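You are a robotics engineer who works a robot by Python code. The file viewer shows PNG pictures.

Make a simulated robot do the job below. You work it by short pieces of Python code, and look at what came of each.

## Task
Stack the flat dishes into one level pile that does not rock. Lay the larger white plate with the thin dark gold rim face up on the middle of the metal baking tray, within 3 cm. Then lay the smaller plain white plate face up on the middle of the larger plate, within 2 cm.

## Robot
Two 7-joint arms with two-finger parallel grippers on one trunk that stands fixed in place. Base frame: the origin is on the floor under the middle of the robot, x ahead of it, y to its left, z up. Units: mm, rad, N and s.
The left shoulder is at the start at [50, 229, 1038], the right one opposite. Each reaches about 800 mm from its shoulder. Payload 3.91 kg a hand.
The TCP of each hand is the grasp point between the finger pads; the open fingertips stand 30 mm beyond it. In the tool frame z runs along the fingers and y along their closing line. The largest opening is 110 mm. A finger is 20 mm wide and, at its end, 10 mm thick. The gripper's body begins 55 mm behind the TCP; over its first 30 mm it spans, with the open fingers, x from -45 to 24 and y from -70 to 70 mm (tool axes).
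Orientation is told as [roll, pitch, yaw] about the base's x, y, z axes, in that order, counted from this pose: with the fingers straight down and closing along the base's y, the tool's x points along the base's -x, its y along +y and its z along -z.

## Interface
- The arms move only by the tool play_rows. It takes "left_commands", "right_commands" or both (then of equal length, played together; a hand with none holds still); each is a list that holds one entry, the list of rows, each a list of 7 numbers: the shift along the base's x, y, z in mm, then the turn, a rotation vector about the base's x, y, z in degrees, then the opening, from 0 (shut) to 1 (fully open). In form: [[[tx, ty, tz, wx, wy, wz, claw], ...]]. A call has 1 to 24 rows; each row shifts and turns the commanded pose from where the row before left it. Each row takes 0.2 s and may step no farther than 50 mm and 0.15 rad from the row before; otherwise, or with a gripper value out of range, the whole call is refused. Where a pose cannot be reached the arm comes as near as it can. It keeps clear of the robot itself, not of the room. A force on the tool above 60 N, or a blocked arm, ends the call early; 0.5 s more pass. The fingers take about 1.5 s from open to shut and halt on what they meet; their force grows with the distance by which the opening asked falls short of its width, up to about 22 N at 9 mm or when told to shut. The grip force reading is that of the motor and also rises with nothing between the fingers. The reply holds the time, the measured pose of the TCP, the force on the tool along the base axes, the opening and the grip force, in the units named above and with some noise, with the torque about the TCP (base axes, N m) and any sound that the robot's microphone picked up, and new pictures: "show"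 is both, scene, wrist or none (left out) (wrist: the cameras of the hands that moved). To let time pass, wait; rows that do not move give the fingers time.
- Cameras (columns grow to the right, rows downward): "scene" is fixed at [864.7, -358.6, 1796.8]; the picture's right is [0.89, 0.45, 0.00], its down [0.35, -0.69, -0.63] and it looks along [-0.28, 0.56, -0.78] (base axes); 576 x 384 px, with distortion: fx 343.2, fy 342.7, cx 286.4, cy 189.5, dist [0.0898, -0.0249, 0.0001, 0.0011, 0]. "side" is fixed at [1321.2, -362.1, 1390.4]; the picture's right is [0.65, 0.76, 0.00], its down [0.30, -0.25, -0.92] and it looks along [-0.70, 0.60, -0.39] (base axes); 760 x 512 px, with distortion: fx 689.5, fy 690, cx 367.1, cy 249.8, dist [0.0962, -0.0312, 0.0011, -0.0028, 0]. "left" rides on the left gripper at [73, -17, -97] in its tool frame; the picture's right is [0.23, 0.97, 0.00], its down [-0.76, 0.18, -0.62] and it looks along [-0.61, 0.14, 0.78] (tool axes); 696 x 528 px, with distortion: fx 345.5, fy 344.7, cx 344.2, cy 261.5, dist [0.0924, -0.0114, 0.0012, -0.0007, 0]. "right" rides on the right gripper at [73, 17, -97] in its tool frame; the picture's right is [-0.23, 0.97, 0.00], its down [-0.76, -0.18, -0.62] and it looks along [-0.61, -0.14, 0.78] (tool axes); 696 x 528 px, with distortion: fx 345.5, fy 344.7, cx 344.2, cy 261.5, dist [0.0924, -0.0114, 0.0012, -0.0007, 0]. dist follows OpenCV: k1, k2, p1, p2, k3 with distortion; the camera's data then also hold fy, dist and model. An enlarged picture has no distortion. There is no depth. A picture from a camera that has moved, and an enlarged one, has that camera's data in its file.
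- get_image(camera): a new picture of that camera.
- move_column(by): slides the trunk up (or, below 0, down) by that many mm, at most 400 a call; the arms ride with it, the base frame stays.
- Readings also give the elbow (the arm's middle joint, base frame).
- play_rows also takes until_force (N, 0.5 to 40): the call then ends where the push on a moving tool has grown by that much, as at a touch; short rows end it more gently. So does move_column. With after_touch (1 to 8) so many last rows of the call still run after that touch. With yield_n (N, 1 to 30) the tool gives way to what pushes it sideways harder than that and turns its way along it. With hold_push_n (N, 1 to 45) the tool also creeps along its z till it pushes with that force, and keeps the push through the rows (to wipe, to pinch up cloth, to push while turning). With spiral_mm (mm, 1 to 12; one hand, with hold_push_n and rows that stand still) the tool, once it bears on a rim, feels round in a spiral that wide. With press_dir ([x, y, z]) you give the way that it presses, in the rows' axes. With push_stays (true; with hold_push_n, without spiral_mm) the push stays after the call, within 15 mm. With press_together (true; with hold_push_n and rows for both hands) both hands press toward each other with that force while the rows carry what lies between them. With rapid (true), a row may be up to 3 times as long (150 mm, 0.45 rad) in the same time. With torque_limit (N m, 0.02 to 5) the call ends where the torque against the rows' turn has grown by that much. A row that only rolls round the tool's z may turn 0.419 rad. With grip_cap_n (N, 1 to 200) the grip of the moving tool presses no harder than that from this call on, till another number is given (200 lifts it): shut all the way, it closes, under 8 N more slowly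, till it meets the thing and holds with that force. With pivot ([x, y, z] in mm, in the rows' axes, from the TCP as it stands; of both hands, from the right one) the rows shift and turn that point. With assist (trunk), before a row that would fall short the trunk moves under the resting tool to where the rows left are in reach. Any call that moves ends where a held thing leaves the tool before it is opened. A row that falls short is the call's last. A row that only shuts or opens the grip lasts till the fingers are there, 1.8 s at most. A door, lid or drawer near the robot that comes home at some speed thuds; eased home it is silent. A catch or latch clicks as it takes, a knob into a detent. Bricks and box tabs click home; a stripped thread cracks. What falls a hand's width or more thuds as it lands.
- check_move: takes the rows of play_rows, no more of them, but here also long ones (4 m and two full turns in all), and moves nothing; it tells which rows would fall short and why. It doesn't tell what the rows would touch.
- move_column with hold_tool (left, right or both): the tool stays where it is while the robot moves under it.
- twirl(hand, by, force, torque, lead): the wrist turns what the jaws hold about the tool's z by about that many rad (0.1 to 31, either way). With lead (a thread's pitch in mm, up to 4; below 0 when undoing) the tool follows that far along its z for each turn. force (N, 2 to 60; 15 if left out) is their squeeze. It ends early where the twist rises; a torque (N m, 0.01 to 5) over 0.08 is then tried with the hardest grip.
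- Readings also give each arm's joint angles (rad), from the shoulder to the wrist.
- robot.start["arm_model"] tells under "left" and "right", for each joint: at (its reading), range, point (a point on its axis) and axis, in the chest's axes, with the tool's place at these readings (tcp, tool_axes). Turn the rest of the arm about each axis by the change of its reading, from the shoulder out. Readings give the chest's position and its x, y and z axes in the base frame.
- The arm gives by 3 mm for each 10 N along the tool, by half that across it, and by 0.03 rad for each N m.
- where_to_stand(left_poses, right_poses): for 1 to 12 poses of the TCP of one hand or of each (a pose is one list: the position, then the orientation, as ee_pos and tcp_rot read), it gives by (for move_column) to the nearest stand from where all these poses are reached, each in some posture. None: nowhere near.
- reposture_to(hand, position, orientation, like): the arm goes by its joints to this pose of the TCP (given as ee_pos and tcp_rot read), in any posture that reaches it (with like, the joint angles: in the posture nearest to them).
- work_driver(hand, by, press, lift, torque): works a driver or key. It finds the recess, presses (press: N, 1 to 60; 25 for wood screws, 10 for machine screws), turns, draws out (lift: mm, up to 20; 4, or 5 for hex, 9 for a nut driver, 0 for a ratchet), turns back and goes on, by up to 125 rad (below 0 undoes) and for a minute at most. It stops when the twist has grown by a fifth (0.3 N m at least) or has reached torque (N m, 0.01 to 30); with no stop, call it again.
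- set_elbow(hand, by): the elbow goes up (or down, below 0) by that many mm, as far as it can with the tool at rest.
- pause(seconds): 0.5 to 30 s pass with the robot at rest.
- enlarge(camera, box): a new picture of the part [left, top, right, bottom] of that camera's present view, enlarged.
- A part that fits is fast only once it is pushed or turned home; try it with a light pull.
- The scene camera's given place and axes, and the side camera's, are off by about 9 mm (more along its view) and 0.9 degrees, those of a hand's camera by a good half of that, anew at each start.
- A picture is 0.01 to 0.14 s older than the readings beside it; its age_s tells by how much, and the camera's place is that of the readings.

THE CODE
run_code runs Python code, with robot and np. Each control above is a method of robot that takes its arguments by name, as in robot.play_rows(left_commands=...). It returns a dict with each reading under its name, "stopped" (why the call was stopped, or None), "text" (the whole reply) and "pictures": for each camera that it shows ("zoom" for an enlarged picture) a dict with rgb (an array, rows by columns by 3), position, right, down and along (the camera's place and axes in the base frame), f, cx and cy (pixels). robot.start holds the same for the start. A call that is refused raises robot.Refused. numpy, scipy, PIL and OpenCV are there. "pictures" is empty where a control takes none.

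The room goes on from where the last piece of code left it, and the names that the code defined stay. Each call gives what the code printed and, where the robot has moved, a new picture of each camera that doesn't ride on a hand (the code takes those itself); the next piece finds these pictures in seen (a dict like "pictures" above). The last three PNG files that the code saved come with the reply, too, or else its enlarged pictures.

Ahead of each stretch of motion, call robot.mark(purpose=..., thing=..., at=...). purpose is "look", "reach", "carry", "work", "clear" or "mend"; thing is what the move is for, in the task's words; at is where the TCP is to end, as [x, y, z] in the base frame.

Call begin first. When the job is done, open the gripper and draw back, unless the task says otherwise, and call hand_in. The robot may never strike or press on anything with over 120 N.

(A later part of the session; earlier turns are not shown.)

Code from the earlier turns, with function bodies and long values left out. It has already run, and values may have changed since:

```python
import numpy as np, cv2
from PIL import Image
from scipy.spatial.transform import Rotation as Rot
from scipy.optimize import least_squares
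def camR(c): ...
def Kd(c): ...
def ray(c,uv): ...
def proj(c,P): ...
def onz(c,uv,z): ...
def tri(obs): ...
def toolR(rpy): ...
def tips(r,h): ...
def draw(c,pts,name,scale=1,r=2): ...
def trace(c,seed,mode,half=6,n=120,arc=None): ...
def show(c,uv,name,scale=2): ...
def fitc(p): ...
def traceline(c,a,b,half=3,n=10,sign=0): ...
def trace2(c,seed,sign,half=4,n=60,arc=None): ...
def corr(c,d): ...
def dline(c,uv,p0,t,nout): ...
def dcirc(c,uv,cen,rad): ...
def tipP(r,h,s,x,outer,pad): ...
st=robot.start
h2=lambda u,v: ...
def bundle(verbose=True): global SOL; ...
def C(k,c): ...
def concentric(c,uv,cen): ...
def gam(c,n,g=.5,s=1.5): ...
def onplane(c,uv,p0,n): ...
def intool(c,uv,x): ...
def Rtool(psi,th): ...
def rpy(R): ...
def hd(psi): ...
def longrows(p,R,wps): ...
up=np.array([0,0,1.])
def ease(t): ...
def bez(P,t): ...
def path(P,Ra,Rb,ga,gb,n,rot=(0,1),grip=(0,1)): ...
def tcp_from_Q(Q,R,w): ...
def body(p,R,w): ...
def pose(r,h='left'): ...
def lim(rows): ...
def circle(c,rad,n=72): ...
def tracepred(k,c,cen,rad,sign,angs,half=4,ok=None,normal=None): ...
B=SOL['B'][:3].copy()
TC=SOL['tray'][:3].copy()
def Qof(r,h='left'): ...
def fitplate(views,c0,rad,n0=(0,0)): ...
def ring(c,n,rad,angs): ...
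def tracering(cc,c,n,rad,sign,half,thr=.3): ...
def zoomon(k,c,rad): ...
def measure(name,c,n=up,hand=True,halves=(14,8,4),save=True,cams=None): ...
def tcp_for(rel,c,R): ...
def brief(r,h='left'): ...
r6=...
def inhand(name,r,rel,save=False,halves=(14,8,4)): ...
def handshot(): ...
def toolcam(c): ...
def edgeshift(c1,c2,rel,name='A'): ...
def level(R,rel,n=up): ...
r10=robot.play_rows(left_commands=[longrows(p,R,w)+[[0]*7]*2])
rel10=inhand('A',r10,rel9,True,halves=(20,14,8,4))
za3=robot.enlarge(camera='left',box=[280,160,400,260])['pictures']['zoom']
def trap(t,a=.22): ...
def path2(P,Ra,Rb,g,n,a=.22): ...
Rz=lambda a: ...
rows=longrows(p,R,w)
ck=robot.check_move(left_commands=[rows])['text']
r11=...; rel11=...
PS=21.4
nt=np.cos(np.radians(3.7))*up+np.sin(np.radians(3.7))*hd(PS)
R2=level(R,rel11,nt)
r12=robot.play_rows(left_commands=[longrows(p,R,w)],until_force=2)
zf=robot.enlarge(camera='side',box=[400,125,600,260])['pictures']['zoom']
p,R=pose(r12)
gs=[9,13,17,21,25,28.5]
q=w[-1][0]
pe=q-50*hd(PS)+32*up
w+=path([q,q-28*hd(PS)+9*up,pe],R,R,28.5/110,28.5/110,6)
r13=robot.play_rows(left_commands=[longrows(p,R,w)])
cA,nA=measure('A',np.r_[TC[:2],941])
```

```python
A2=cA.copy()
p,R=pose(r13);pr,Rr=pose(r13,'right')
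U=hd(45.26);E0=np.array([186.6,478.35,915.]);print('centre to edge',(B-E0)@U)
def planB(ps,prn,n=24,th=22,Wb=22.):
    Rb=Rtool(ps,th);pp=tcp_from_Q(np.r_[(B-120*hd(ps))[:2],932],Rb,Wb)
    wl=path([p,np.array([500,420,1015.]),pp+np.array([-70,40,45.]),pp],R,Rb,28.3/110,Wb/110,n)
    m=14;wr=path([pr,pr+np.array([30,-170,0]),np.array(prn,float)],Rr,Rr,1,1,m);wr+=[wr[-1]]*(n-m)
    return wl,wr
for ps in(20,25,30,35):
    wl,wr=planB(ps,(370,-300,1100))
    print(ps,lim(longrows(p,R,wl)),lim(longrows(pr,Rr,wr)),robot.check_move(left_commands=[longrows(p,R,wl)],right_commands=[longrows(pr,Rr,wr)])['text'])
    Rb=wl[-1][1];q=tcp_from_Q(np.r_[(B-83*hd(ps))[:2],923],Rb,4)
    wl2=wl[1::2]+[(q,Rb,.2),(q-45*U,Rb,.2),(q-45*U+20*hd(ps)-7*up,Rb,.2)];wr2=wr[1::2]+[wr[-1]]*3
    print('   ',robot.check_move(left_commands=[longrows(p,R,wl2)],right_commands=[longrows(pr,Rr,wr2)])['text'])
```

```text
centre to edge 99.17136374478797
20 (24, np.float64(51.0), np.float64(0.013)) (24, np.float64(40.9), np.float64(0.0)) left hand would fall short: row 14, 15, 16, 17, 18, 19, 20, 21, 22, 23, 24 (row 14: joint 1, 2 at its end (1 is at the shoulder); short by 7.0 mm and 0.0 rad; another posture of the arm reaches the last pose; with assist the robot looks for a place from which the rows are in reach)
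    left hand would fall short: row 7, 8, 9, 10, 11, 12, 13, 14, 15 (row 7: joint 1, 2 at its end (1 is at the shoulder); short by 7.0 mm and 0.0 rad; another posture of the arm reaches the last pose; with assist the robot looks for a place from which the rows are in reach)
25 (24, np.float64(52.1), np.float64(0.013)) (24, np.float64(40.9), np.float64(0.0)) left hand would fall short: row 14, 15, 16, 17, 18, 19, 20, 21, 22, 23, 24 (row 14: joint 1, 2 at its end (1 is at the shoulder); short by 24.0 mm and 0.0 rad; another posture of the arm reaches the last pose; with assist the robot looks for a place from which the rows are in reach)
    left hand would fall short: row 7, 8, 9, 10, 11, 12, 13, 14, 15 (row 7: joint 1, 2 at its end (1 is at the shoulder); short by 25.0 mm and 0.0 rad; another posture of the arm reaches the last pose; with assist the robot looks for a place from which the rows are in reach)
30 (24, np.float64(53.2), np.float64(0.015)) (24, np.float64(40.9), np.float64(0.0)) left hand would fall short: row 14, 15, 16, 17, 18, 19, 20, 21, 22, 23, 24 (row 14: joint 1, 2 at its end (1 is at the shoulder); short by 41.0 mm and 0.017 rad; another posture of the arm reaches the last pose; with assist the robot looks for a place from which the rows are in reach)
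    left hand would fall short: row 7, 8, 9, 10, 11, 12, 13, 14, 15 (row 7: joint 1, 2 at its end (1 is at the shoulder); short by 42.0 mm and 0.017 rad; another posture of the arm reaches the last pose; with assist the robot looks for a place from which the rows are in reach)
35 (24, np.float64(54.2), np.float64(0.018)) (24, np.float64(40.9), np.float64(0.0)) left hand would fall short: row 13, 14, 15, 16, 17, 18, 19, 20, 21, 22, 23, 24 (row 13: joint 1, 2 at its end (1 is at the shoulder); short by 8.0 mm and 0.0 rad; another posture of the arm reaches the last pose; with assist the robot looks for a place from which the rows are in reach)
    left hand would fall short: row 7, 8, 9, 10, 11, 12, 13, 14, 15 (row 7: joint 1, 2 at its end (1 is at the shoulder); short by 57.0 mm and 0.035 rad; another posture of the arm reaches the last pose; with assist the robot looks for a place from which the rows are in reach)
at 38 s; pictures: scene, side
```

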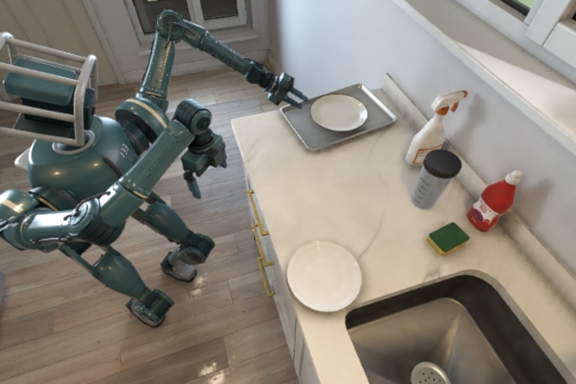

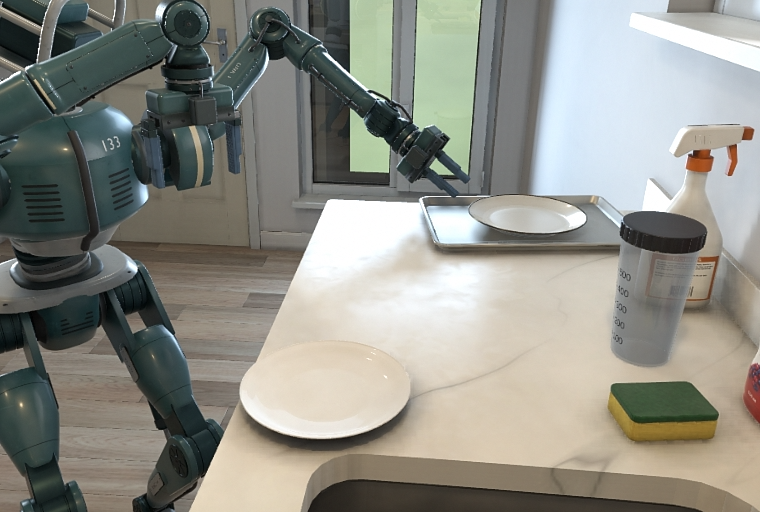

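```python
V=hd(45.26-90)
def planB(ps,prn,n=22,th=29,Wb=21.):
    Rb=Rtool(ps,th);pp=tcp_from_Q(np.r_[(B-115*hd(ps))[:2],934],Rb,Wb)
    wl=path([p,np.array([450,450,1020.]),pp+np.array([-70,70,35.]),pp],R,Rb,28.3/110,Wb/110,n)
    m=10;wr=path([pr,np.array(prn,float)],Rr,Rr,1,1,m);wr+=[wr[-1]]*(n-m)
    return wl,wr
prn=(400,-110,1130)
for ps,s,ps2 in((-25,450,20),(-32,450,20),(-38,450,20),(-32,480,15),(-32,420,25),(-32,420,15)):
    wl,wr=planB(ps,prn);Rb=wl[-1][1];q=tcp_from_Q(np.r_[(B-84*hd(ps))[:2],923],Rb,21)
    c2=E0+55*U+s*V;Rb2=Rtool(ps2,29);q2=tcp_from_Q(np.r_[(c2-84*hd(ps2))[:2],923],Rb2,21)
    Rb3=Rtool(ps2,20);q3=tcp_from_Q(np.r_[(c2-68*hd(ps2))[:2],912],Rb3,21)
    wl2=wl[1::2]+[(q,Rb,.2),((q+q2)/2,Rtool((ps+ps2)/2,29),0),(q2,Rb2,.2),(q3,Rb3,.2)];wr2=wr[1::2]+[wr[-1]]*4
    print(ps,s,ps2,c2,lim(longrows(p,R,wl)),robot.check_move(left_commands=[longrows(p,R,wl2)],right_commands=[longrows(pr,Rr,wr2)])['text'])
zf=robot.enlarge(camera='scene',box=[200,170,320,310])['pictures']['zoom'];gam(zf,'b.png',.8,2)
```

```text
-25 450 20 [544.95 200.67 915.  ] (22, np.float64(45.7), np.float64(0.058)) left hand would fall short: row 12, 13, 15 (row 12: joint 1, 2 at its end (1 is at the shoulder); short by 34.0 mm and 0.0 rad; another posture of the arm reaches the last pose; with assist the robot looks for a place from which the rows are in reach)
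-32 450 20 [544.95 200.67 915.  ] (22, np.float64(44.7), np.float64(0.066)) left hand would fall short: row 12, 15 (row 12: joint 1, 2 at its end (1 is at the shoulder); short by 24.0 mm and 0.0 rad; another posture of the arm reaches the last pose; with assist the robot looks for a place from which the rows are in reach)
-38 450 20 [544.95 200.67 915.  ] (22, np.float64(44.0), np.float64(0.073)) left hand would fall short: row 12, 15 (row 12: joint 1, 2 at its end (1 is at the shoulder); short by 22.0 mm and 0.0 rad; another posture of the arm reaches the last pose; with assist the robot looks for a place from which the rows are in reach)
-32 480 15 [566.26 179.55 915.  ] (22, np.float64(44.7), np.float64(0.066)) left hand would fall short: row 12, 15 (row 12: joint 1, 2 at its end (1 is at the shoulder); short by 24.0 mm and 0.0 rad; another posture of the arm reaches the last pose; with assist the robot looks for a place from which the rows are in reach)
-32 420 25 [523.64 221.78 915.  ] (22, np.float64(44.7), np.float64(0.066)) left hand would fall short: row 12, 15 (row 12: joint 1, 2 at its end (1 is at the shoulder); short by 24.0 mm and 0.0 rad; another posture of the arm reaches the last pose; with assist the robot looks for a place from which the rows are in reach)
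-32 420 15 [523.64 221.78 915.  ] (22, np.float64(44.7), np.float64(0.066)) left hand would fall short: row 12 (row 12: joint 1, 2 at its end (1 is at the shoulder); short by 24.0 mm and 0.0 rad; another posture of the arm reaches the last pose; with assist the robot looks for a place from which the rows are in reach)
at 38 s; pictures: scene, side, b.png
```

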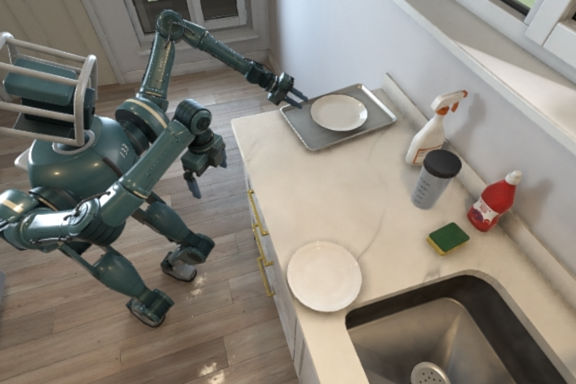

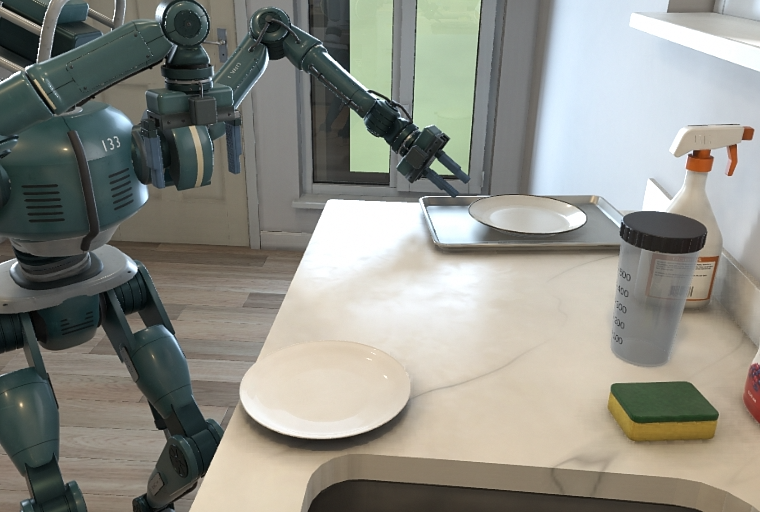

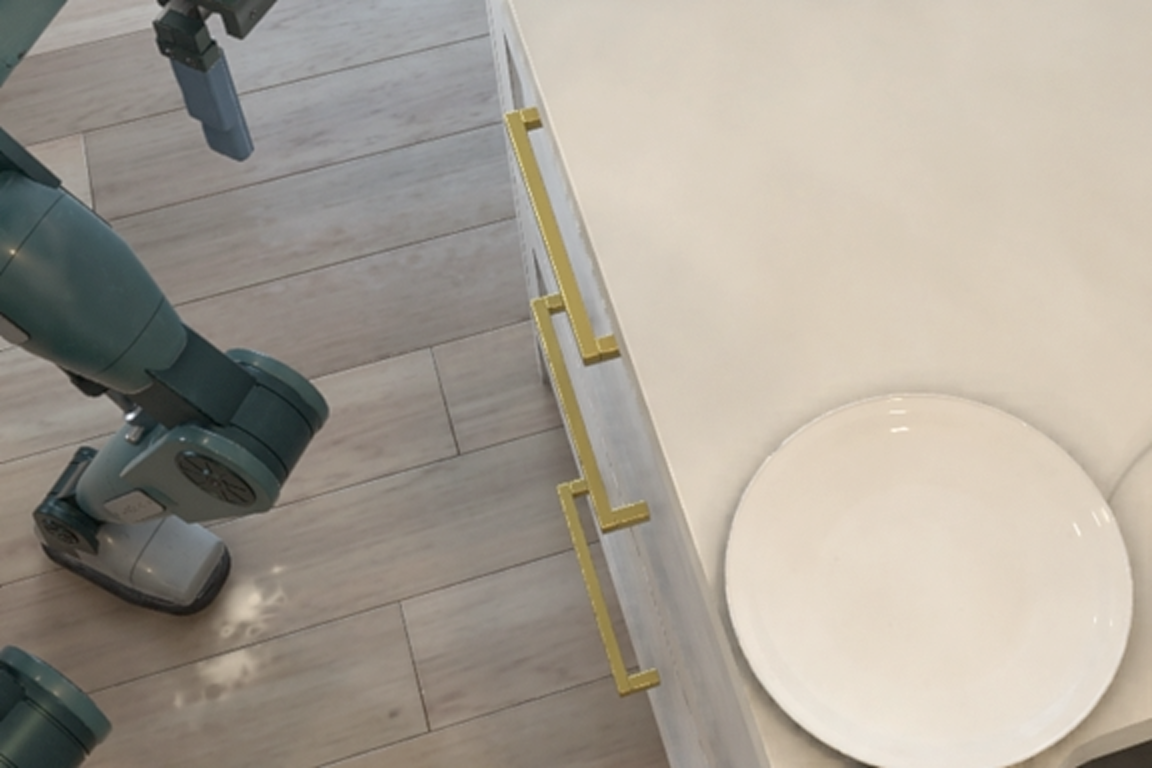

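```python
def fk(q,h='left',chest=np.array([0,0,1038.])):
    M=st['arm_model'][h];Rm=np.eye(3);t=np.zeros(3);pts=[]
    for i in range(7):
        a=np.array(M['axis'][i]);a=a/np.linalg.norm(a);pt=np.array(M['point'][i]);pts.append(Rm@pt+t+chest)
        Ri=Rot.from_rotvec(a*(q[i]-M['at'][i])).as_matrix();t=t+Rm@(pt-Ri@pt);Rm=Rm@Ri
    return Rm@np.array(M['tcp'])+t+chest,Rm@np.array(M['tool_axes']).T,np.array(pts)
print(fk(r13['left_joint angles'])[0],r13['left_ee_pos'],r13['left_joint angles'],r13['chest position'])
RG=np.array(st['arm_model']['left']['range'])
def ik(pt,Rt,q0,dz=0,mar=.03,branch=1,wq=.5):
    lo=RG[:,0]+mar;hi=RG[:,1]-mar
    if branch==1:lo[1]=np.pi/2
    elif branch==0:hi[1]=np.pi/2
    ch=np.array([0,0,1038.+dz]);q0=np.clip(q0,lo+1e-4,hi-1e-4)
    def f(q):
        a,b,_=fk(q,chest=ch);return np.r_[a-pt,2000*Rot.from_matrix(b@Rt.T).as_rotvec(),wq*(q-q0)]
    s=least_squares(f,q0,bounds=(lo,hi));return s.x,np.linalg.norm(s.fun[:3]),fk(s.x,chest=ch)[2]
qA=np.array(r6['left_joint angles'])
for dz in(0,-50,-80,-110):
    for ps in(-25,-32,-38,-45):
        Rb=Rtool(ps,29);q=tcp_from_Q(np.r_[(B-84*hd(ps))[:2],923],Rb,21)
        x,e,pts=ik(q,Rb,qA,dz);print(dz,ps,'short %.1f'%e,x,pts[3],pts[5])
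```

```text
[408.17 626.76 985.97] [408.8, 625.9, 985.6] [0.199, 2.337, -0.817, 1.834, 0.951, -0.002, -0.15] [0.7, 0.7, 1037.6]
0 -25 short 44.5 [-1.12  2.54  0.98  1.64  0.87 -0.43 -0.33] [ 292.97  391.85 1142.61] [ 493.08  186.49 1052.22]
0 -32 short 36.6 [-1.12  2.54  0.94  1.56  1.16 -0.25 -0.68] [ 293.02  392.24 1141.89] [ 511.81  207.63 1050.04]
0 -38 short 35.4 [-1.12  2.54  0.9   1.48  1.92 -0.17 -1.49] [ 293.04  392.58 1141.3 ] [ 527.17  227.76 1049.64]
0 -45 short 40.4 [-1.12  2.54  0.86  1.39 -0.31  0.26  0.69] [ 293.05  392.98 1140.65] [ 542.98  252.05 1050.89]
-50 -25 short 32.7 [-1.12  2.54  1.1   1.59  1.1  -0.5  -0.58] [ 292.68  390.8  1094.88] [ 500.1   179.12 1044.33]
-50 -32 short 24.7 [-1.12  2.54  1.06  1.5   1.44 -0.36 -0.98] [ 292.79  391.1  1094.17] [ 519.82  200.76 1043.04]
-50 -38 short 23.5 [-1.12  2.54  1.03  1.42  1.95 -0.31 -1.54] [ 292.87  391.38 1093.56] [ 535.76  221.63 1042.81]
-50 -45 short 28.8 [-1.12  2.54  0.99  1.33  2.55 -0.37 -2.18] [ 292.95  391.72 1092.87] [ 551.82  247.03 1043.55]
-80 -25 short 28.9 [-1.12  2.54  1.18  1.55  1.21 -0.56 -0.71] [ 292.4   390.26 1066.34] [ 502.44  176.64 1041.23]
-80 -32 short 20.9 [-1.12  2.54  1.14  1.46  1.53 -0.44 -1.09] [ 292.54  390.5  1065.66] [ 522.49  198.46 1040.58]
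-80 -38 short 19.7 [-1.12  2.54  1.11  1.38  1.95 -0.4  -1.55] [ 292.65  390.73 1065.05] [ 538.6   219.6  1040.45]
-80 -45 short 25.2 [-1.12  2.54  1.07  1.29  2.43 -0.45 -2.08] [ 292.77  391.02 1064.35] [ 554.71  245.36 1040.79]
-110 -25 short 27.7 [-1.12  2.54  1.26  1.52  1.29 -0.63 -0.81] [ 292.02  389.81 1037.83] [ 503.18  175.81 1038.72]
-110 -32 short 19.7 [-1.12  2.54  1.23  1.43  1.59 -0.52 -1.17] [ 292.19  389.99 1037.2 ] [ 523.32  197.73 1038.73]
-110 -38 short 18.6 [-1.12  2.54  1.2   1.35  1.94 -0.49 -1.56] [ 292.33  390.17 1036.62] [ 539.45  218.96 1038.7 ]
-110 -45 short 24.2 [-1.12  2.54  1.16  1.25  2.34 -0.53 -2.01] [ 292.49  390.41 1035.91] [ 555.53  244.85 1038.59]
at 38 s; pictures: none, as the robot has not moved
```

```python
for s in(380,400,420):
    for ps in(10,15,20):
        c2=E0+52*U+s*V;Rb3=Rtool(ps,21);q3=tcp_from_Q(np.r_[(c2-65*hd(ps))[:2],912],Rb3,21);q0=tcp_from_Q(np.r_[(c2-120*hd(ps))[:2],925],Rb3,21)
        x,e,pts=ik(q3,Rb3,qA);x0,e0,pts0=ik(q0,Rb3,qA);print(s,ps,'short %.1f %.1f'%(e,e0),x,x0[3].round(2),pts[3],pts[5])
PR=45.;Rb=Rtool(PR,25);Wb=24.
ppr=tcp_from_Q(np.r_[(B-122*hd(PR))[:2],929],Rb,Wb)
wr=path([pr,pr+np.array([110,-100,-30.]),ppr-55*hd(PR)+25*up,ppr],Rr,Rb,1,Wb/110,17,rot=(0,.95))
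rows=longrows(pr,Rr,wr);print(ppr,lim(rows),[int(body(q,Q,g*110)[:,2].min()) for q,Q,g in wr])
c2=E0+52*U+400*V;print(c2)
q1=tcp_from_Q(np.r_[(B-83*hd(PR))[:2],923],Rb,Wb);Rb2=Rtool(52,30);q2=tcp_from_Q(np.r_[(c2-83*hd(52))[:2],928],Rb2,4)
print(robot.check_move(right_commands=[longrows(pr,Rr,wr+[(q1,Rb,.2),(q2,Rb2,0),(q2-40*hd(52)+15*up,Rb2,.2),(np.array([430,-30,1010.]),Rb2,.2)])])['text'])
```

```text
380 10 short 48.9 101.2 [-0.78  2.54  0.48  2.48  0.35 -1.38  0.81] 2.48 [ 246.14  397.91 1209.74] [277.94 194.17 990.96]
380 15 short 39.4 85.8 [-0.89  2.54  0.65  2.48  0.47 -1.55  0.77] 2.48 [ 263.61  395.57 1190.07] [273.   168.53 993.21]
380 20 short 26.2 69.0 [-1.    2.54  0.8   2.48  0.56 -1.72  0.75] 2.48 [ 279.05  393.64 1168.11] [266.75 147.42 996.03]
400 10 short 32.7 83.6 [-0.83  2.54  0.57  2.48  0.39 -1.43  0.77] 2.48 [ 253.27  396.67 1202.51] [276.21 180.63 994.7 ]
400 15 short 22.1 67.4 [-0.93  2.54  0.72  2.48  0.5  -1.6   0.74] 2.48 [ 269.69  394.6  1182.26] [270.57 157.96 996.83]
400 20 short 8.1 52.9 [-1.04  2.54  0.87  2.48  0.57 -1.76  0.72] 2.48 [ 284.1   392.91 1159.77] [264.2  139.42 999.35]
420 10 short 15.9 65.5 [-0.87  2.54  0.64  2.48  0.43 -1.47  0.74] 2.48 [ 259.7   395.64 1195.33] [274.11 169.28 998.  ]
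420 15 short 4.4 49.4 [-0.97  2.54  0.79  2.48  0.52 -1.64  0.71] 2.48 [ 275.16  393.79 1174.55] [268.11 149.13 999.97]
420 20 short 0.0 39.8 [-1.12  2.54  0.96  2.45  0.57 -1.8   0.66] 2.48 [ 292.36  392.02 1143.76] [ 271.    128.47 1000.68]
[666.63 -60.61 952.55] (17, np.float64(35.5), np.float64(0.125)) [1086, 1081, 1072, 1061, 1046, 1029, 1011, 992, 974, 958, 944, 934, 927, 923, 921, 920, 919]
[507.33 233.73 915.  ]
every row is in reach
at 38 s; pictures: scene, side
```

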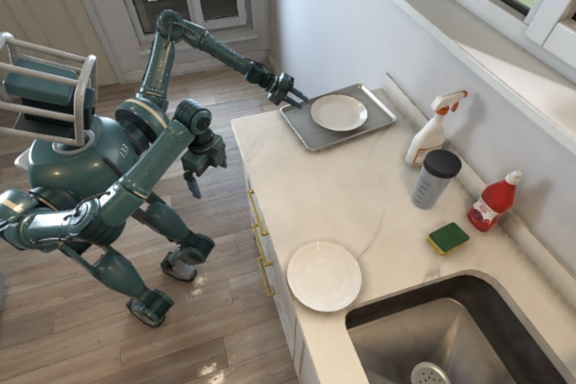

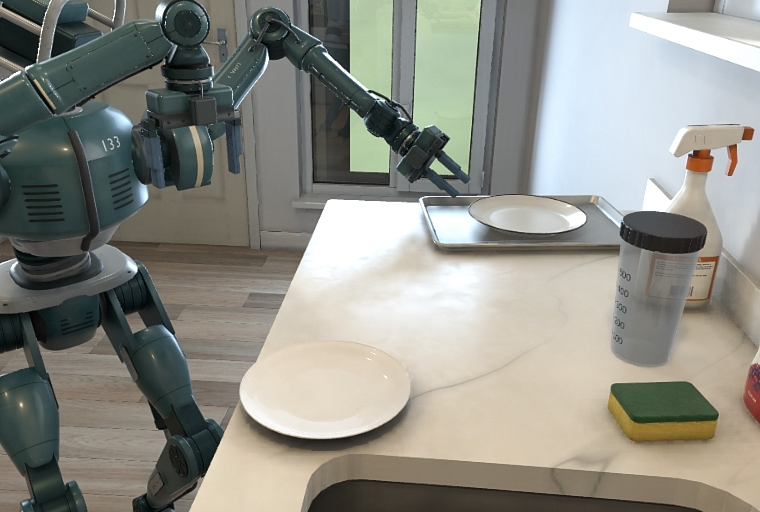

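```python
for ps in(-5,0,5,10,15):
    dl=np.radians(45.26-ps);d=68.5*np.cos(dl)-10*np.sin(dl)-4
    for s in(460,480,500,520,540,560):
        c2=E0+d*U+s*V;Rb3=Rtool(ps,21);q3=tcp_from_Q(np.r_[(c2-65*hd(ps))[:2],912],Rb3,21);q0=tcp_from_Q(np.r_[(c2-112*hd(ps))[:2],922],Rb3,21)
        x,e,pts=ik(q3,Rb3,qA);x0,e0,pts0=ik(q0,Rb3,qA)
        if e<5 and e0<10:print(ps,s,'d %.0f short %.1f %.1f'%(d,e,e0),x,x0[[0,3]],pts[5])
```

```text
-5 520 d 32 short 0.0 7.5 [-0.94  2.53  0.74  2.34  0.31 -1.21  0.57] [-0.86  2.48] [ 312.96  158.37 1000.68]
-5 540 d 32 short 0.0 0.0 [-1.03  2.54  0.83  2.28  0.33 -1.22  0.51] [-0.93  2.45] [ 327.17  144.29 1000.69]
-5 560 d 32 short 0.9 0.0 [-1.12  2.54  0.94  2.21  0.35 -1.23  0.42] [-1.03  2.38] [ 341.23  131.01 1001.12]
0 520 d 37 short 0.0 0.0 [-1.05  2.54  0.87  2.31  0.38 -1.35  0.52] [-0.99  2.47] [ 315.48  138.69 1000.69]
0 540 d 37 short 4.1 0.0 [-1.12  2.54  0.96  2.25  0.39 -1.35  0.45] [-1.1   2.41] [ 329.19  128.26 1002.62]
5 500 d 42 short 0.0 2.2 [-1.08  2.54  0.91  2.34  0.42 -1.47  0.53] [-1.09  2.48] [ 305.59  132.87 1000.69]
10 480 d 46 short 0.0 8.6 [-1.12  2.54  0.96  2.36  0.47 -1.59  0.54] [-1.12  2.48] [ 297.48  126.98 1000.69]
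at 38 s; pictures: none, as the robot has not moved
```

```python
qn=np.array(r13['left_joint angles'])
B2c=B-47*U
for ps in(20,30):
  for seed in([1.8,0.1,-1.6,1.0,0.8,-1.2,0.3],[1.5,0.0,-1.1,1.0,0.3,-1.2,0.3]):
    q=np.array(seed);print('--',ps)
    seq=[(tcp_from_Q(np.r_[(B-125*hd(ps))[:2],935],Rtool(ps,25),22),Rtool(ps,25)),(tcp_from_Q(np.r_[(B-83*hd(ps))[:2],923],Rtool(ps,25),22),Rtool(ps,25)),(tcp_from_Q(np.r_[(B2c-65*hd(ps))[:2],912],Rtool(ps,21),22),Rtool(ps,21))]
    for t in np.linspace(0,1,6):
        c=B2c*(1-t)+A2*t;a=ps*(1-t)+21*t;seq.append((tcp_from_Q(np.r_[(c-65*hd(a))[:2],965],Rtool(a,21),4),Rtool(a,21)))
    seq.append((tcp_from_Q(np.r_[(A2-65*hd(21))[:2],941],Rtool(21,27),4),Rtool(21,27)))
    for i,(a,b) in enumerate(seq):
        q,e,pts=ik(a,b,q,branch=0);print('short %.1f'%e,q,pts[3],pts[5])
        if i==0:q00=q.copy()
    print('joint path');
    for t in np.linspace(0,1,9):
        a,b,pts=fk(qn+(q00-qn)*t);print('  ',a,int(body(a,b,28)[:,2].min()),pts[3],pts[5])
```

```text
-- 20
short 0.0 [ 1.78 -0.02 -1.86  1.28  0.72 -1.49  0.2 ] [ 353.94  203.75 1096.95] [ 468.1   -68.05 1038.  ]
short 0.0 [ 1.74 -0.03 -1.89  1.12  0.7  -1.37  0.14] [ 355.98  199.64 1082.85] [ 507.56  -53.69 1026.  ]
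short 0.0 [ 1.71 -0.11 -1.92  1.13  0.64 -1.43  0.23] [ 354.16  177.37 1074.23] [ 485.09  -83.21 1001.16]
short 0.0 [ 1.79 -0.09 -1.87  1.15  0.69 -1.46  0.17] [ 350.99  181.14 1098.09] [ 482.06  -84.31 1045.76]
short 0.0 [ 1.88  0.36 -1.93  1.69  0.63 -1.5   0.26] [ 335.42  319.65 1120.53] [ 446.41   50.43 1045.76]
short 0.0 [ 1.96  0.8  -2.01  2.    0.52 -1.39  0.2 ] [ 265.39  438.76 1116.13] [ 410.76  185.19 1045.76]
short 0.0 [ 2.03  1.27 -2.06  2.1   0.44 -1.15 -0.04] [ 152.55  519.54 1077.56] [ 375.12  319.94 1045.77]
short 18.1 [ 1.45  1.57 -1.43  1.94  0.55 -0.82 -0.41] [  69.94  538.99 1038.51] [ 356.77  449.22 1046.28]
short 61.2 [ 1.27  1.57 -1.24  1.43  1.08 -0.45 -1.05] [  69.94  538.99 1038.62] [ 363.7   602.3  1047.85]
short 51.8 [ 1.24  1.57 -1.22  1.42  1.18 -0.53 -1.14] [  69.95  538.99 1038.36] [ 363.41  604.09 1043.86]
joint path
   [408.17 626.76 985.97] 948 [  22.98  462.44 1241.15] [ 259.47  569.3  1089.35]
   [402.58 651.9  899.76] 861 [  11.9   512.51 1159.08] [ 262.43  588.58 1011.33]
   [433.02 620.01 808.52] 769 [  36.93  537.25 1074.15] [301.97 566.61 935.3 ]
   [490.45 539.69 742.86] 703 [  94.04  534.66 1004.45] [367.75 504.88 883.69]
   [555.64 428.54 719.28] 680 [171.21 505.24 963.89] [440.27 410.29 869.13]
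   [610.27 306.32 738.66] 699 [251.47 451.83 958.95] [498.01 293.58 891.42]
   [643.4  188.6  792.28] 752 [317.07 379.32 987.3 ] [524.6  167.22 939.  ]
   [650.75  83.22 868.91] 830 [ 353.72  294.15 1038.56] [513.34  43.32 993.92]
   [629.89  -9.17 957.65] 923 [ 353.94  203.75 1096.95] [ 468.1   -68.05 1038.  ]
-- 20
short 0.0 [ 1.49  0.01 -1.45  1.28  0.32 -1.65 -0.06] [ 359.19  211.15 1014.04] [ 468.1   -68.05 1038.  ]
short 0.0 [ 1.48 -0.01 -1.46  1.12  0.31 -1.5  -0.1 ] [ 358.69  207.08 1011.09] [ 507.57  -53.68 1026.  ]
short 0.0 [ 1.45 -0.07 -1.51  1.13  0.23 -1.55 -0.02] [ 355.83  188.23 1001.98] [ 485.09  -83.21 1001.17]
short 0.0 [ 1.52 -0.07 -1.47  1.15  0.28 -1.59 -0.08] [ 357.7   188.58 1024.51] [ 482.06  -84.31 1045.77]
short 0.0 [ 1.49  0.4  -1.45  1.69  0.3  -1.67 -0.07] [ 342.61  331.12 1016.93] [ 446.41   50.44 1045.77]
short 0.0 [ 1.46  0.85 -1.42  2.    0.34 -1.54 -0.12] [ 268.7   448.65 1017.62] [ 410.76  185.19 1045.77]
short 0.0 [ 1.45  1.29 -1.4   2.1   0.41 -1.22 -0.21] [ 153.07  521.88 1028.35] [ 375.12  319.95 1045.77]
short 18.1 [ 1.29  1.57 -1.27  1.94  0.55 -0.82 -0.41] [  69.94  538.99 1038.52] [ 356.76  449.22 1046.28]
short 61.2 [ 1.26  1.57 -1.22  1.43  1.08 -0.45 -1.05] [  69.94  538.99 1038.62] [ 363.7   602.3  1047.85]
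short 51.8 [ 1.24  1.57 -1.22  1.42  1.18 -0.53 -1.14] [  69.95  538.99 1038.36] [ 363.41  604.09 1043.86]
joint path
   [408.17 626.76 985.97] 948 [  22.98  462.44 1241.15] [ 259.47  569.3  1089.35]
   [410.95 649.95 908.17] 870 [  16.63  511.82 1162.08] [ 269.99  584.41 1017.42]
   [441.48 628.54 827.3 ] 788 [  39.64  536.8  1078.55] [308.71 564.98 947.43]
   [494.85 565.77 765.21] 725 [  89.52  535.33 1004.89] [368.64 510.41 896.  ]
   [558.38 470.68 737.  ] 697 [157.95 507.6  953.01] [435.91 424.1  874.6 ]
   [616.43 355.05 748.35] 708 [232.39 456.08 930.  ] [493.22 312.97 886.73]
   [654.48 230.51 796.1 ] 756 [298.69 385.25 936.85] [524.1  186.55 927.12]
   [661.36 106.65 870.55] 832 [343.97 301.21 968.3 ] [517.02  55.81 983.16]
   [629.89  -9.17 957.65] 923 [ 359.19  211.15 1014.04] [ 468.1   -68.05 1038.  ]
-- 30
short 0.0 [ 1.73 -0.23 -1.85  0.94  0.75 -1.57  0.17] [ 345.07  140.77 1078.56] [ 491.65 -118.56 1038.  ]
short 0.0 [ 1.68 -0.23 -1.87  0.78  0.73 -1.45  0.11] [ 346.01  138.61 1064.5 ] [ 528.02  -97.56 1026.  ]
short 0.0 [ 1.65 -0.3  -1.91  0.8   0.68 -1.5   0.19] [ 340.62  120.7  1055.4 ] [ 504.72 -125.3  1001.16]
short 0.0 [ 1.73 -0.28 -1.87  0.82  0.72 -1.53  0.13] [ 339.17  123.55 1079.88] [ 501.92 -126.91 1045.76]
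short 0.0 [ 1.84  0.24 -1.9   1.55  0.67 -1.62  0.29] [ 345.91  284.94 1114.19] [ 461.83   16.12 1045.76]
short 0.0 [ 1.93  0.71 -1.99  1.94  0.56 -1.51  0.25] [ 284.35  416.77 1117.47] [ 421.97  159.28 1045.76]
short 0.0 [ 2.01  1.2  -2.05  2.09  0.44 -1.25  0.02] [ 169.91  511.92 1083.49] [ 382.35  302.56 1045.76]
short 12.1 [ 1.52  1.57 -1.49  1.97  0.52 -0.87 -0.37] [  69.95  538.99 1038.5 ] [ 354.42  442.01 1046.1 ]
short 61.2 [ 1.27  1.57 -1.24  1.43  1.08 -0.45 -1.05] [  69.94  538.99 1038.61] [ 363.7   602.3  1047.85]
short 51.8 [ 1.24  1.57 -1.22  1.42  1.18 -0.53 -1.14] [  69.95  538.99 1038.36] [ 363.41  604.09 1043.86]
joint path
   [408.17 626.76 985.97] 948 [  22.98  462.44 1241.15] [ 259.47  569.3  1089.35]
   [403.33 665.33 894.95] 856 [  15.55  515.67 1152.58] [ 265.16  597.54 1006.36]
   [434.55 640.83 792.14] 752 [  46.22  538.75 1061.08] [309.17 579.96 921.26]
   [495.12 560.72 714.05] 674 [109.75 529.51 986.85] [382.16 516.57 860.31]
   [565.57 444.6  682.3 ] 643 [191.91 489.17 944.89] [463.52 414.64 839.75]
   [626.24 314.91 700.64] 661 [273.24 422.17 941.34] [529.37 286.43 861.59]
   [664.13 188.4  761.22] 721 [334.21 335.61 972.04] [560.55 146.19 914.8 ]
   [671.39  72.48 851.82] 813 [ 360.17  238.51 1023.91] [547.6    7.49 980.48]
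   [640.76 -32.48 957.65] 923 [ 345.07  140.77 1078.56] [ 491.65 -118.56 1038.  ]
-- 30
short 0.0 [ 1.49 -0.21 -1.42  0.94  0.27 -1.69 -0.04] [ 348.19  144.74 1016.14] [ 491.65 -118.56 1038.  ]
short 0.0 [ 1.48 -0.22 -1.43  0.78  0.26 -1.54 -0.07] [ 347.39  142.48 1014.18] [ 528.02  -97.56 1026.  ]
short 0.0 [ 1.45 -0.27 -1.49  0.8   0.2  -1.59  0.  ] [ 341.49  127.16 1004.03] [ 504.72 -125.3  1001.17]
short 0.0 [ 1.52 -0.27 -1.44  0.82  0.24 -1.63 -0.05] [ 343.51  127.91 1026.86] [ 501.92 -126.91 1045.77]
short 0.0 [ 1.48  0.28 -1.42  1.55  0.26 -1.78 -0.05] [ 352.62  294.21 1012.22] [ 461.83   16.12 1045.77]
short 0.0 [ 1.44  0.75 -1.39  1.94  0.3  -1.67 -0.09] [ 288.36  426.26 1010.27] [ 421.97  159.29 1045.77]
short 0.0 [ 1.41  1.23 -1.36  2.09  0.38 -1.33 -0.18] [ 170.68  514.83 1022.76] [ 382.35  302.57 1045.77]
short 12.1 [ 1.3   1.57 -1.27  1.97  0.52 -0.87 -0.37] [  69.94  538.99 1038.51] [ 354.41  442.01 1046.1 ]
short 61.2 [ 1.26  1.57 -1.22  1.43  1.08 -0.45 -1.05] [  69.94  538.99 1038.62] [ 363.7   602.3  1047.85]
short 51.8 [ 1.24  1.57 -1.22  1.42  1.18 -0.53 -1.14] [  69.95  538.99 1038.36] [ 363.41  604.09 1043.86]
joint path
   [408.17 626.76 985.97] 948 [  22.98  462.44 1241.15] [ 259.47  569.3  1089.35]
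   [413.76 662.76 906.67] 868 [  19.37  515.17 1154.89] [ 273.18  593.33 1013.98]
   [447.77 649.38 818.04] 779 [  48.04  538.53 1064.12] [317.41 578.59 936.77]
   [506.72 587.59 746.53] 707 [105.25 530.21 985.89] [385.71 522.69 877.84]
   [576.99 486.92 711.86] 672 [180.1  491.13 933.82] [462.61 428.84 852.02]
   [640.55 361.52 722.42] 682 [256.94 425.38 915.1 ] [527.87 305.22 864.67]
   [680.41 225.76 775.39] 736 [319.   339.71 929.02] [562.   163.67 910.38]
   [683.33  91.45 859.48] 821 [352.16 242.88 967.3 ] [551.38  17.84 974.68]
   [640.76 -32.48 957.65] 923 [ 348.19  144.74 1016.14] [ 491.65 -118.56 1038.  ]
at 38 s; pictures: none, as the robot has not moved
```

```python
def leftB(c2,ps,th=21,Wb=26.,n=20):
    Rb3=Rtool(ps,th);q3=tcp_from_Q(np.r_[(c2-65*hd(ps))[:2],911],Rb3,Wb);q0=tcp_from_Q(np.r_[(c2-116*hd(ps))[:2],927],Rb3,Wb)
    return path([p,np.array([560,500,1010.]),q0+np.array([30,130,75.]),q0],R,Rb3,28.3/110,Wb/110,n),q3,Rb3
for ps in(0,5,10):
    dl=np.radians(45.26-ps);d=68.5*np.cos(dl)-10*np.sin(dl)-4
    for s in(480,495,510,525,540,555):
        c2=E0+d*U+s*V
        wl,q3,Rb3=leftB(c2,ps,n=12);wl=[(p,R,.25)]*2+wl+[(q3,Rb3,.2),(q3+50*up+10*hd(0),Rb3,0)]
        wr=[(q1,Rb,.2)]+[(np.array([560,-90,1000.]),Rb2,.2)]*(len(wl)-1)
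        print(ps,s,'d %.0f'%d,robot.check_move(left_commands=[longrows(p,R,wl)],right_commands=[longrows(pr,Rr,wr)])['text'][:150])
```

```text
0 480 d 37 left hand would fall short: row 11, 12, 13, 14, 15 (row 11: joint 4 at its end (1 is at the shoulder); short by 44.0 mm and 0.035 rad; another posture
0 495 d 37 left hand would fall short: row 11, 12, 13, 14 (row 11: joint 4 at its end (1 is at the shoulder); short by 22.0 mm and 0.017 rad; another posture of 
0 510 d 37 left hand would fall short: row 12, 13 (row 12: joint 4 at its end (1 is at the shoulder); short by 10.0 mm and 0.017 rad; another posture of the arm 
0 525 d 37 every row is in reach
0 540 d 37 every row is in reach
0 555 d 37 every row is in reach
5 480 d 42 left hand would fall short: row 11, 12, 13, 14 (row 11: joint 4 at its end (1 is at the shoulder); short by 36.0 mm and 0.017 rad; another posture of 
5 495 d 42 left hand would fall short: row 12, 13, 14 (row 12: joint 4 at its end (1 is at the shoulder); short by 31.0 mm and 0.017 rad; another posture of the 
5 510 d 42 every row is in reach
5 525 d 42 every row is in reach
5 540 d 42 left hand would fall short: row 14, 15 (row 14: joint 1, 2 at its end (1 is at the shoulder); short by 7.0 mm and 0.0 rad; another posture of the arm 
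5 555 d 42 left hand would fall short: row 13, 14, 15, 16 (row 13: joint 1, 2 at its end (1 is at the shoulder); short by 8.0 mm and 0.0 rad; another posture of 
10 480 d 46 left hand would fall short: row 12, 13 (row 12: joint 4 at its end (1 is at the shoulder); short by 41.0 mm and 0.035 rad; another posture of the arm 
10 495 d 46 every row is in reach
10 510 d 46 left hand would fall short: row 14, 15 (row 14: joint 1, 2 at its end (1 is at the shoulder); short by 11.0 mm and 0.0 rad; another posture of the arm
10 525 d 46 left hand would fall short: row 13, 14, 15, 16 (row 13: joint 1, 2 at its end (1 is at the shoulder); short by 11.0 mm and 0.0 rad; another posture of
10 540 d 46 left hand would fall short: row 13, 14, 15, 16 (row 13: joint 1, 2 at its end (1 is at the shoulder); short by 21.0 mm and 0.017 rad; another posture 
10 555 d 46 left hand would fall short: row 12, 13, 14, 15, 16 (row 12: joint 1, 2 at its end (1 is at the shoulder); short by 5.0 mm and 0.0 rad; another posture
at 38 s; pictures: scene, side
```

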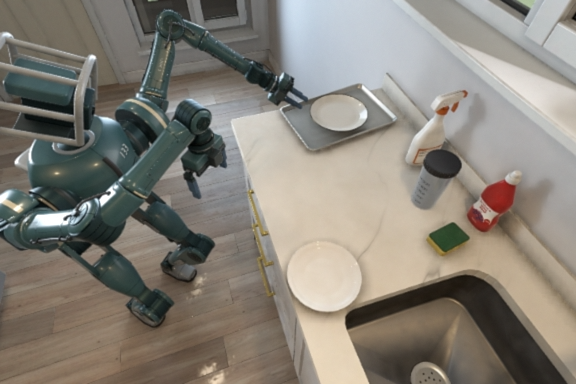

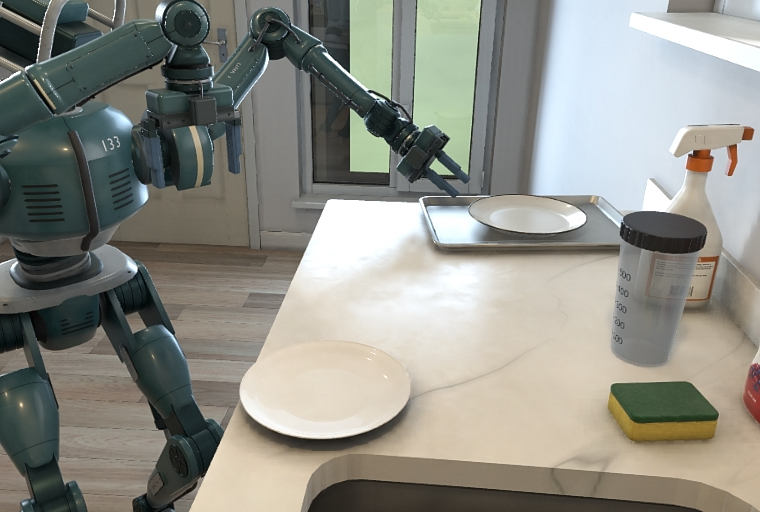

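```python
wr=path([pr,pr+np.array([110,-100,-30.]),ppr-55*hd(PR)+25*up,ppr],Rr,Rb,1,Wb/110,17,rot=(0,.95))
print([int(((body(q,Q,g*110)-E0)@U).max()) for q,Q,g in wr])
rows=longrows(pr,Rr,wr)
robot.mark(purpose='reach',thing='smaller plain white plate',at=[float(v) for v in q1])
r14=robot.play_rows(right_commands=[rows],show='wrist');brief(r14,'right');print(r14['right_joint angles'])
R1=r14['pictures']['right']
draw(C('right',R1),np.r_[circle(SOL['B'],SOL['B'][3]),tips(r14,'right')],'a.png',2)
zf=robot.enlarge(camera='side',box=[130,310,330,450])['pictures']['zoom'];draw(C('side',zf),tips(r14,'right'),'b.png',1.5)
zg=robot.enlarge(camera='scene',box=[225,245,321,309])['pictures']['zoom'];draw(C('scene',zg),tips(r14,'right'),'c.png',1.5)
```

```text
[-69, -70, -70, -68, -65, -62, -58, -54, -49, -44, -38, -32, -25, -19, -13, -9, -8]
t 41.5 stop None p [667.6 -59.9 953.3] psi 45.0 th 25.1 F [0.1, 0.2, -0.5] Fm None T [-0.05, 0.04, 0.0] w 24.9 gf 0.2 Q [683.06 -44.4  929.31] elbow [320.7, -379.1, 1011.5]
[1.461, 0.569, -1.405, 1.367, -1.688, 0.522, -1.566]
at 41 s; pictures: scene, side, a.png, b.png, c.png
```

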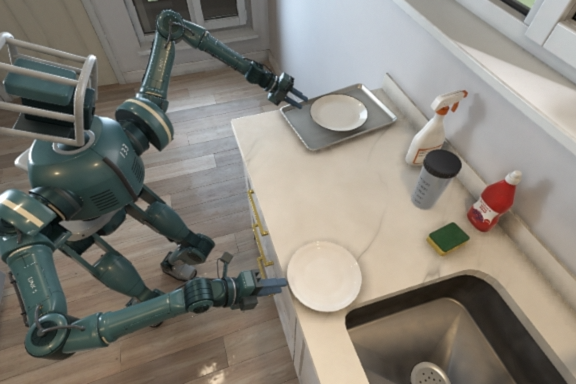

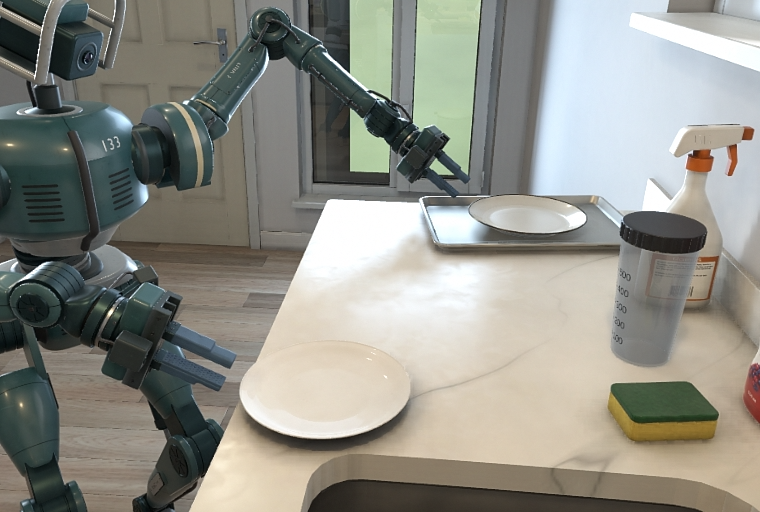

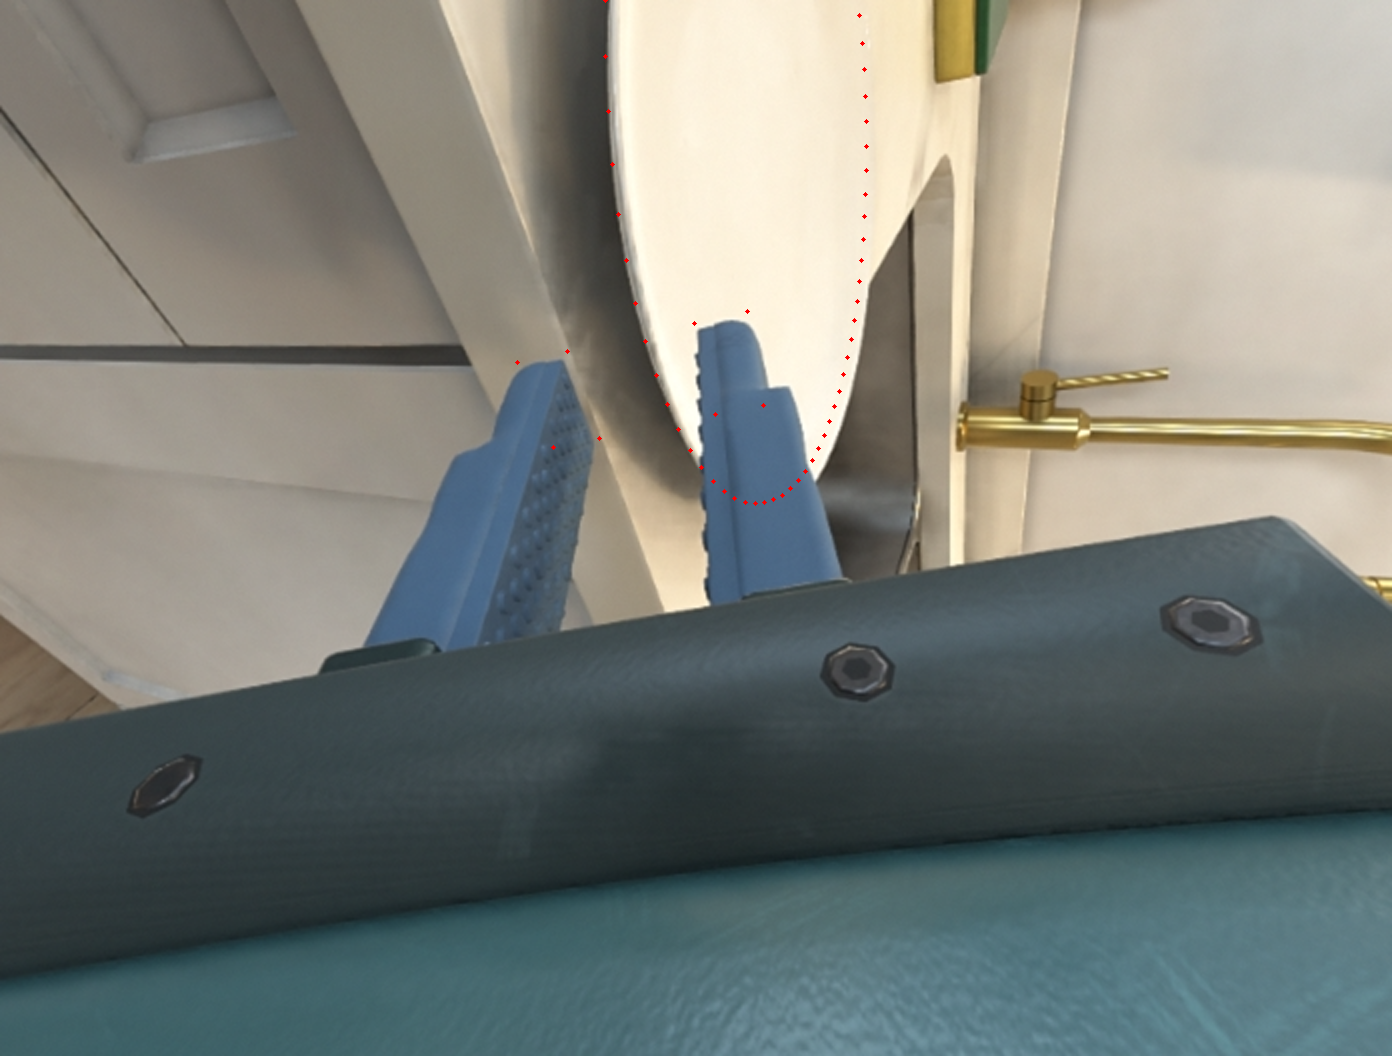

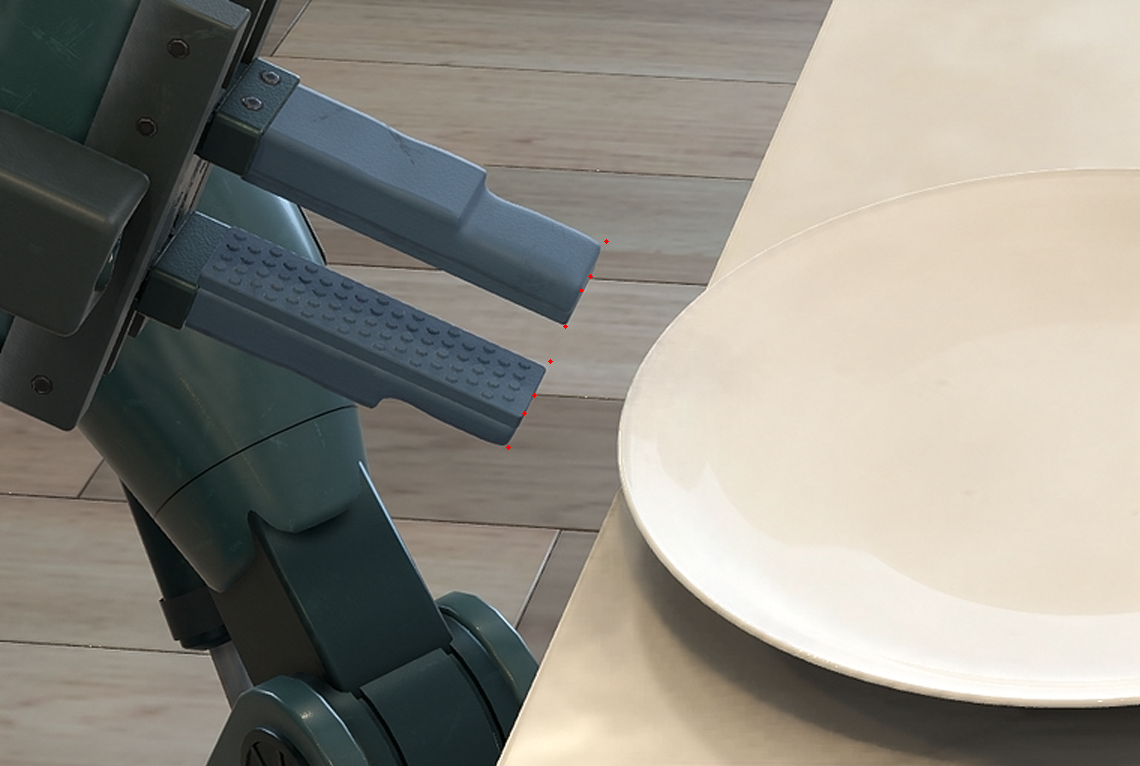

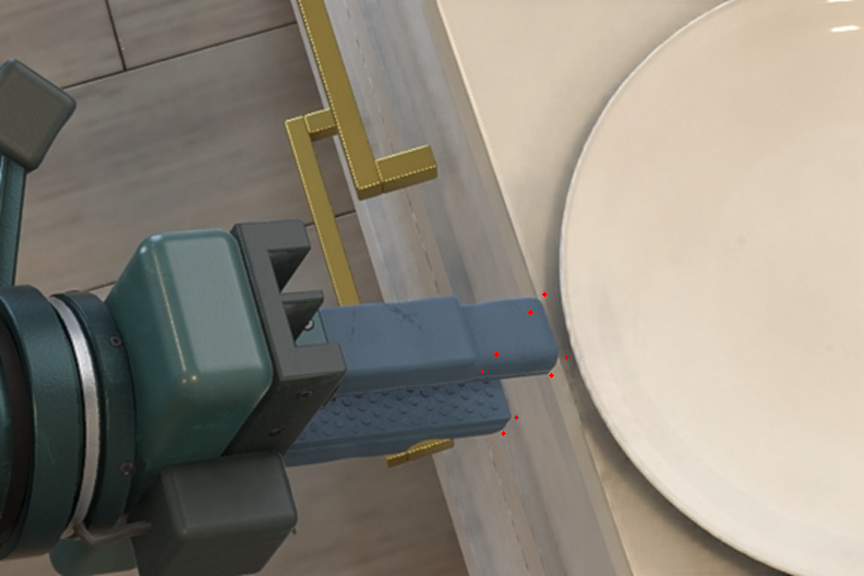

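```python
pr,Rr=pose(r14,'right');wm=r14['right_gripper_width']
wp=[(tcp_from_Q(np.r_[(B-rr*hd(PR))[:2],z],Rr,wm),Rr,Wb/110) for rr,z in((110,926),(99,924),(90,923.2),(82,922.7))]
r15=robot.play_rows(right_commands=[longrows(pr,Rr,wp)+[[0,0,0,0,0,0,Wb/110]]*2],until_force=2.5,show='wrist');brief(r15,'right')
cB,nB=measure('B',B,hand=False,halves=(10,6,4),save=False);print('r',np.linalg.norm((Qof(r15,'right')-cB)[:2]))
zz=robot.enlarge(camera='right',box=[220,100,440,290])['pictures']['zoom'];gam(zz,'a.png',.8)
zf=robot.enlarge(camera='side',box=[180,330,330,430])['pictures']['zoom'];gam(zf,'b.png',1)
```

```text
t 43.3 stop stopped in row 4 (right hand): the force on the tool changed by as much as was asked; the commanded pose now lies on the row's line, as far along as the tool got p [684.3 -43.4 948.1] psi 44.9 th 25.2 F [-0.7, -0.1, 1.0] Fm None T [0.02, 0.05, -0.01] w 24.9 gf 0.0 Q [699.79 -28.   924.06] elbow [331.5, -356.5, 1008.9]
    stopped in row 4 (right hand): the force on the tool changed by as much as was asked; the commanded pose now lies on the row's line, as far along as the tool got
B centre [768.68  41.25 932.11] normal [ -0.35  -0.25 100.  ] tilt 0.2 err 0.21
r 97.67924475680776
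at 43 s; pictures: scene, side, a.png, b.png
```

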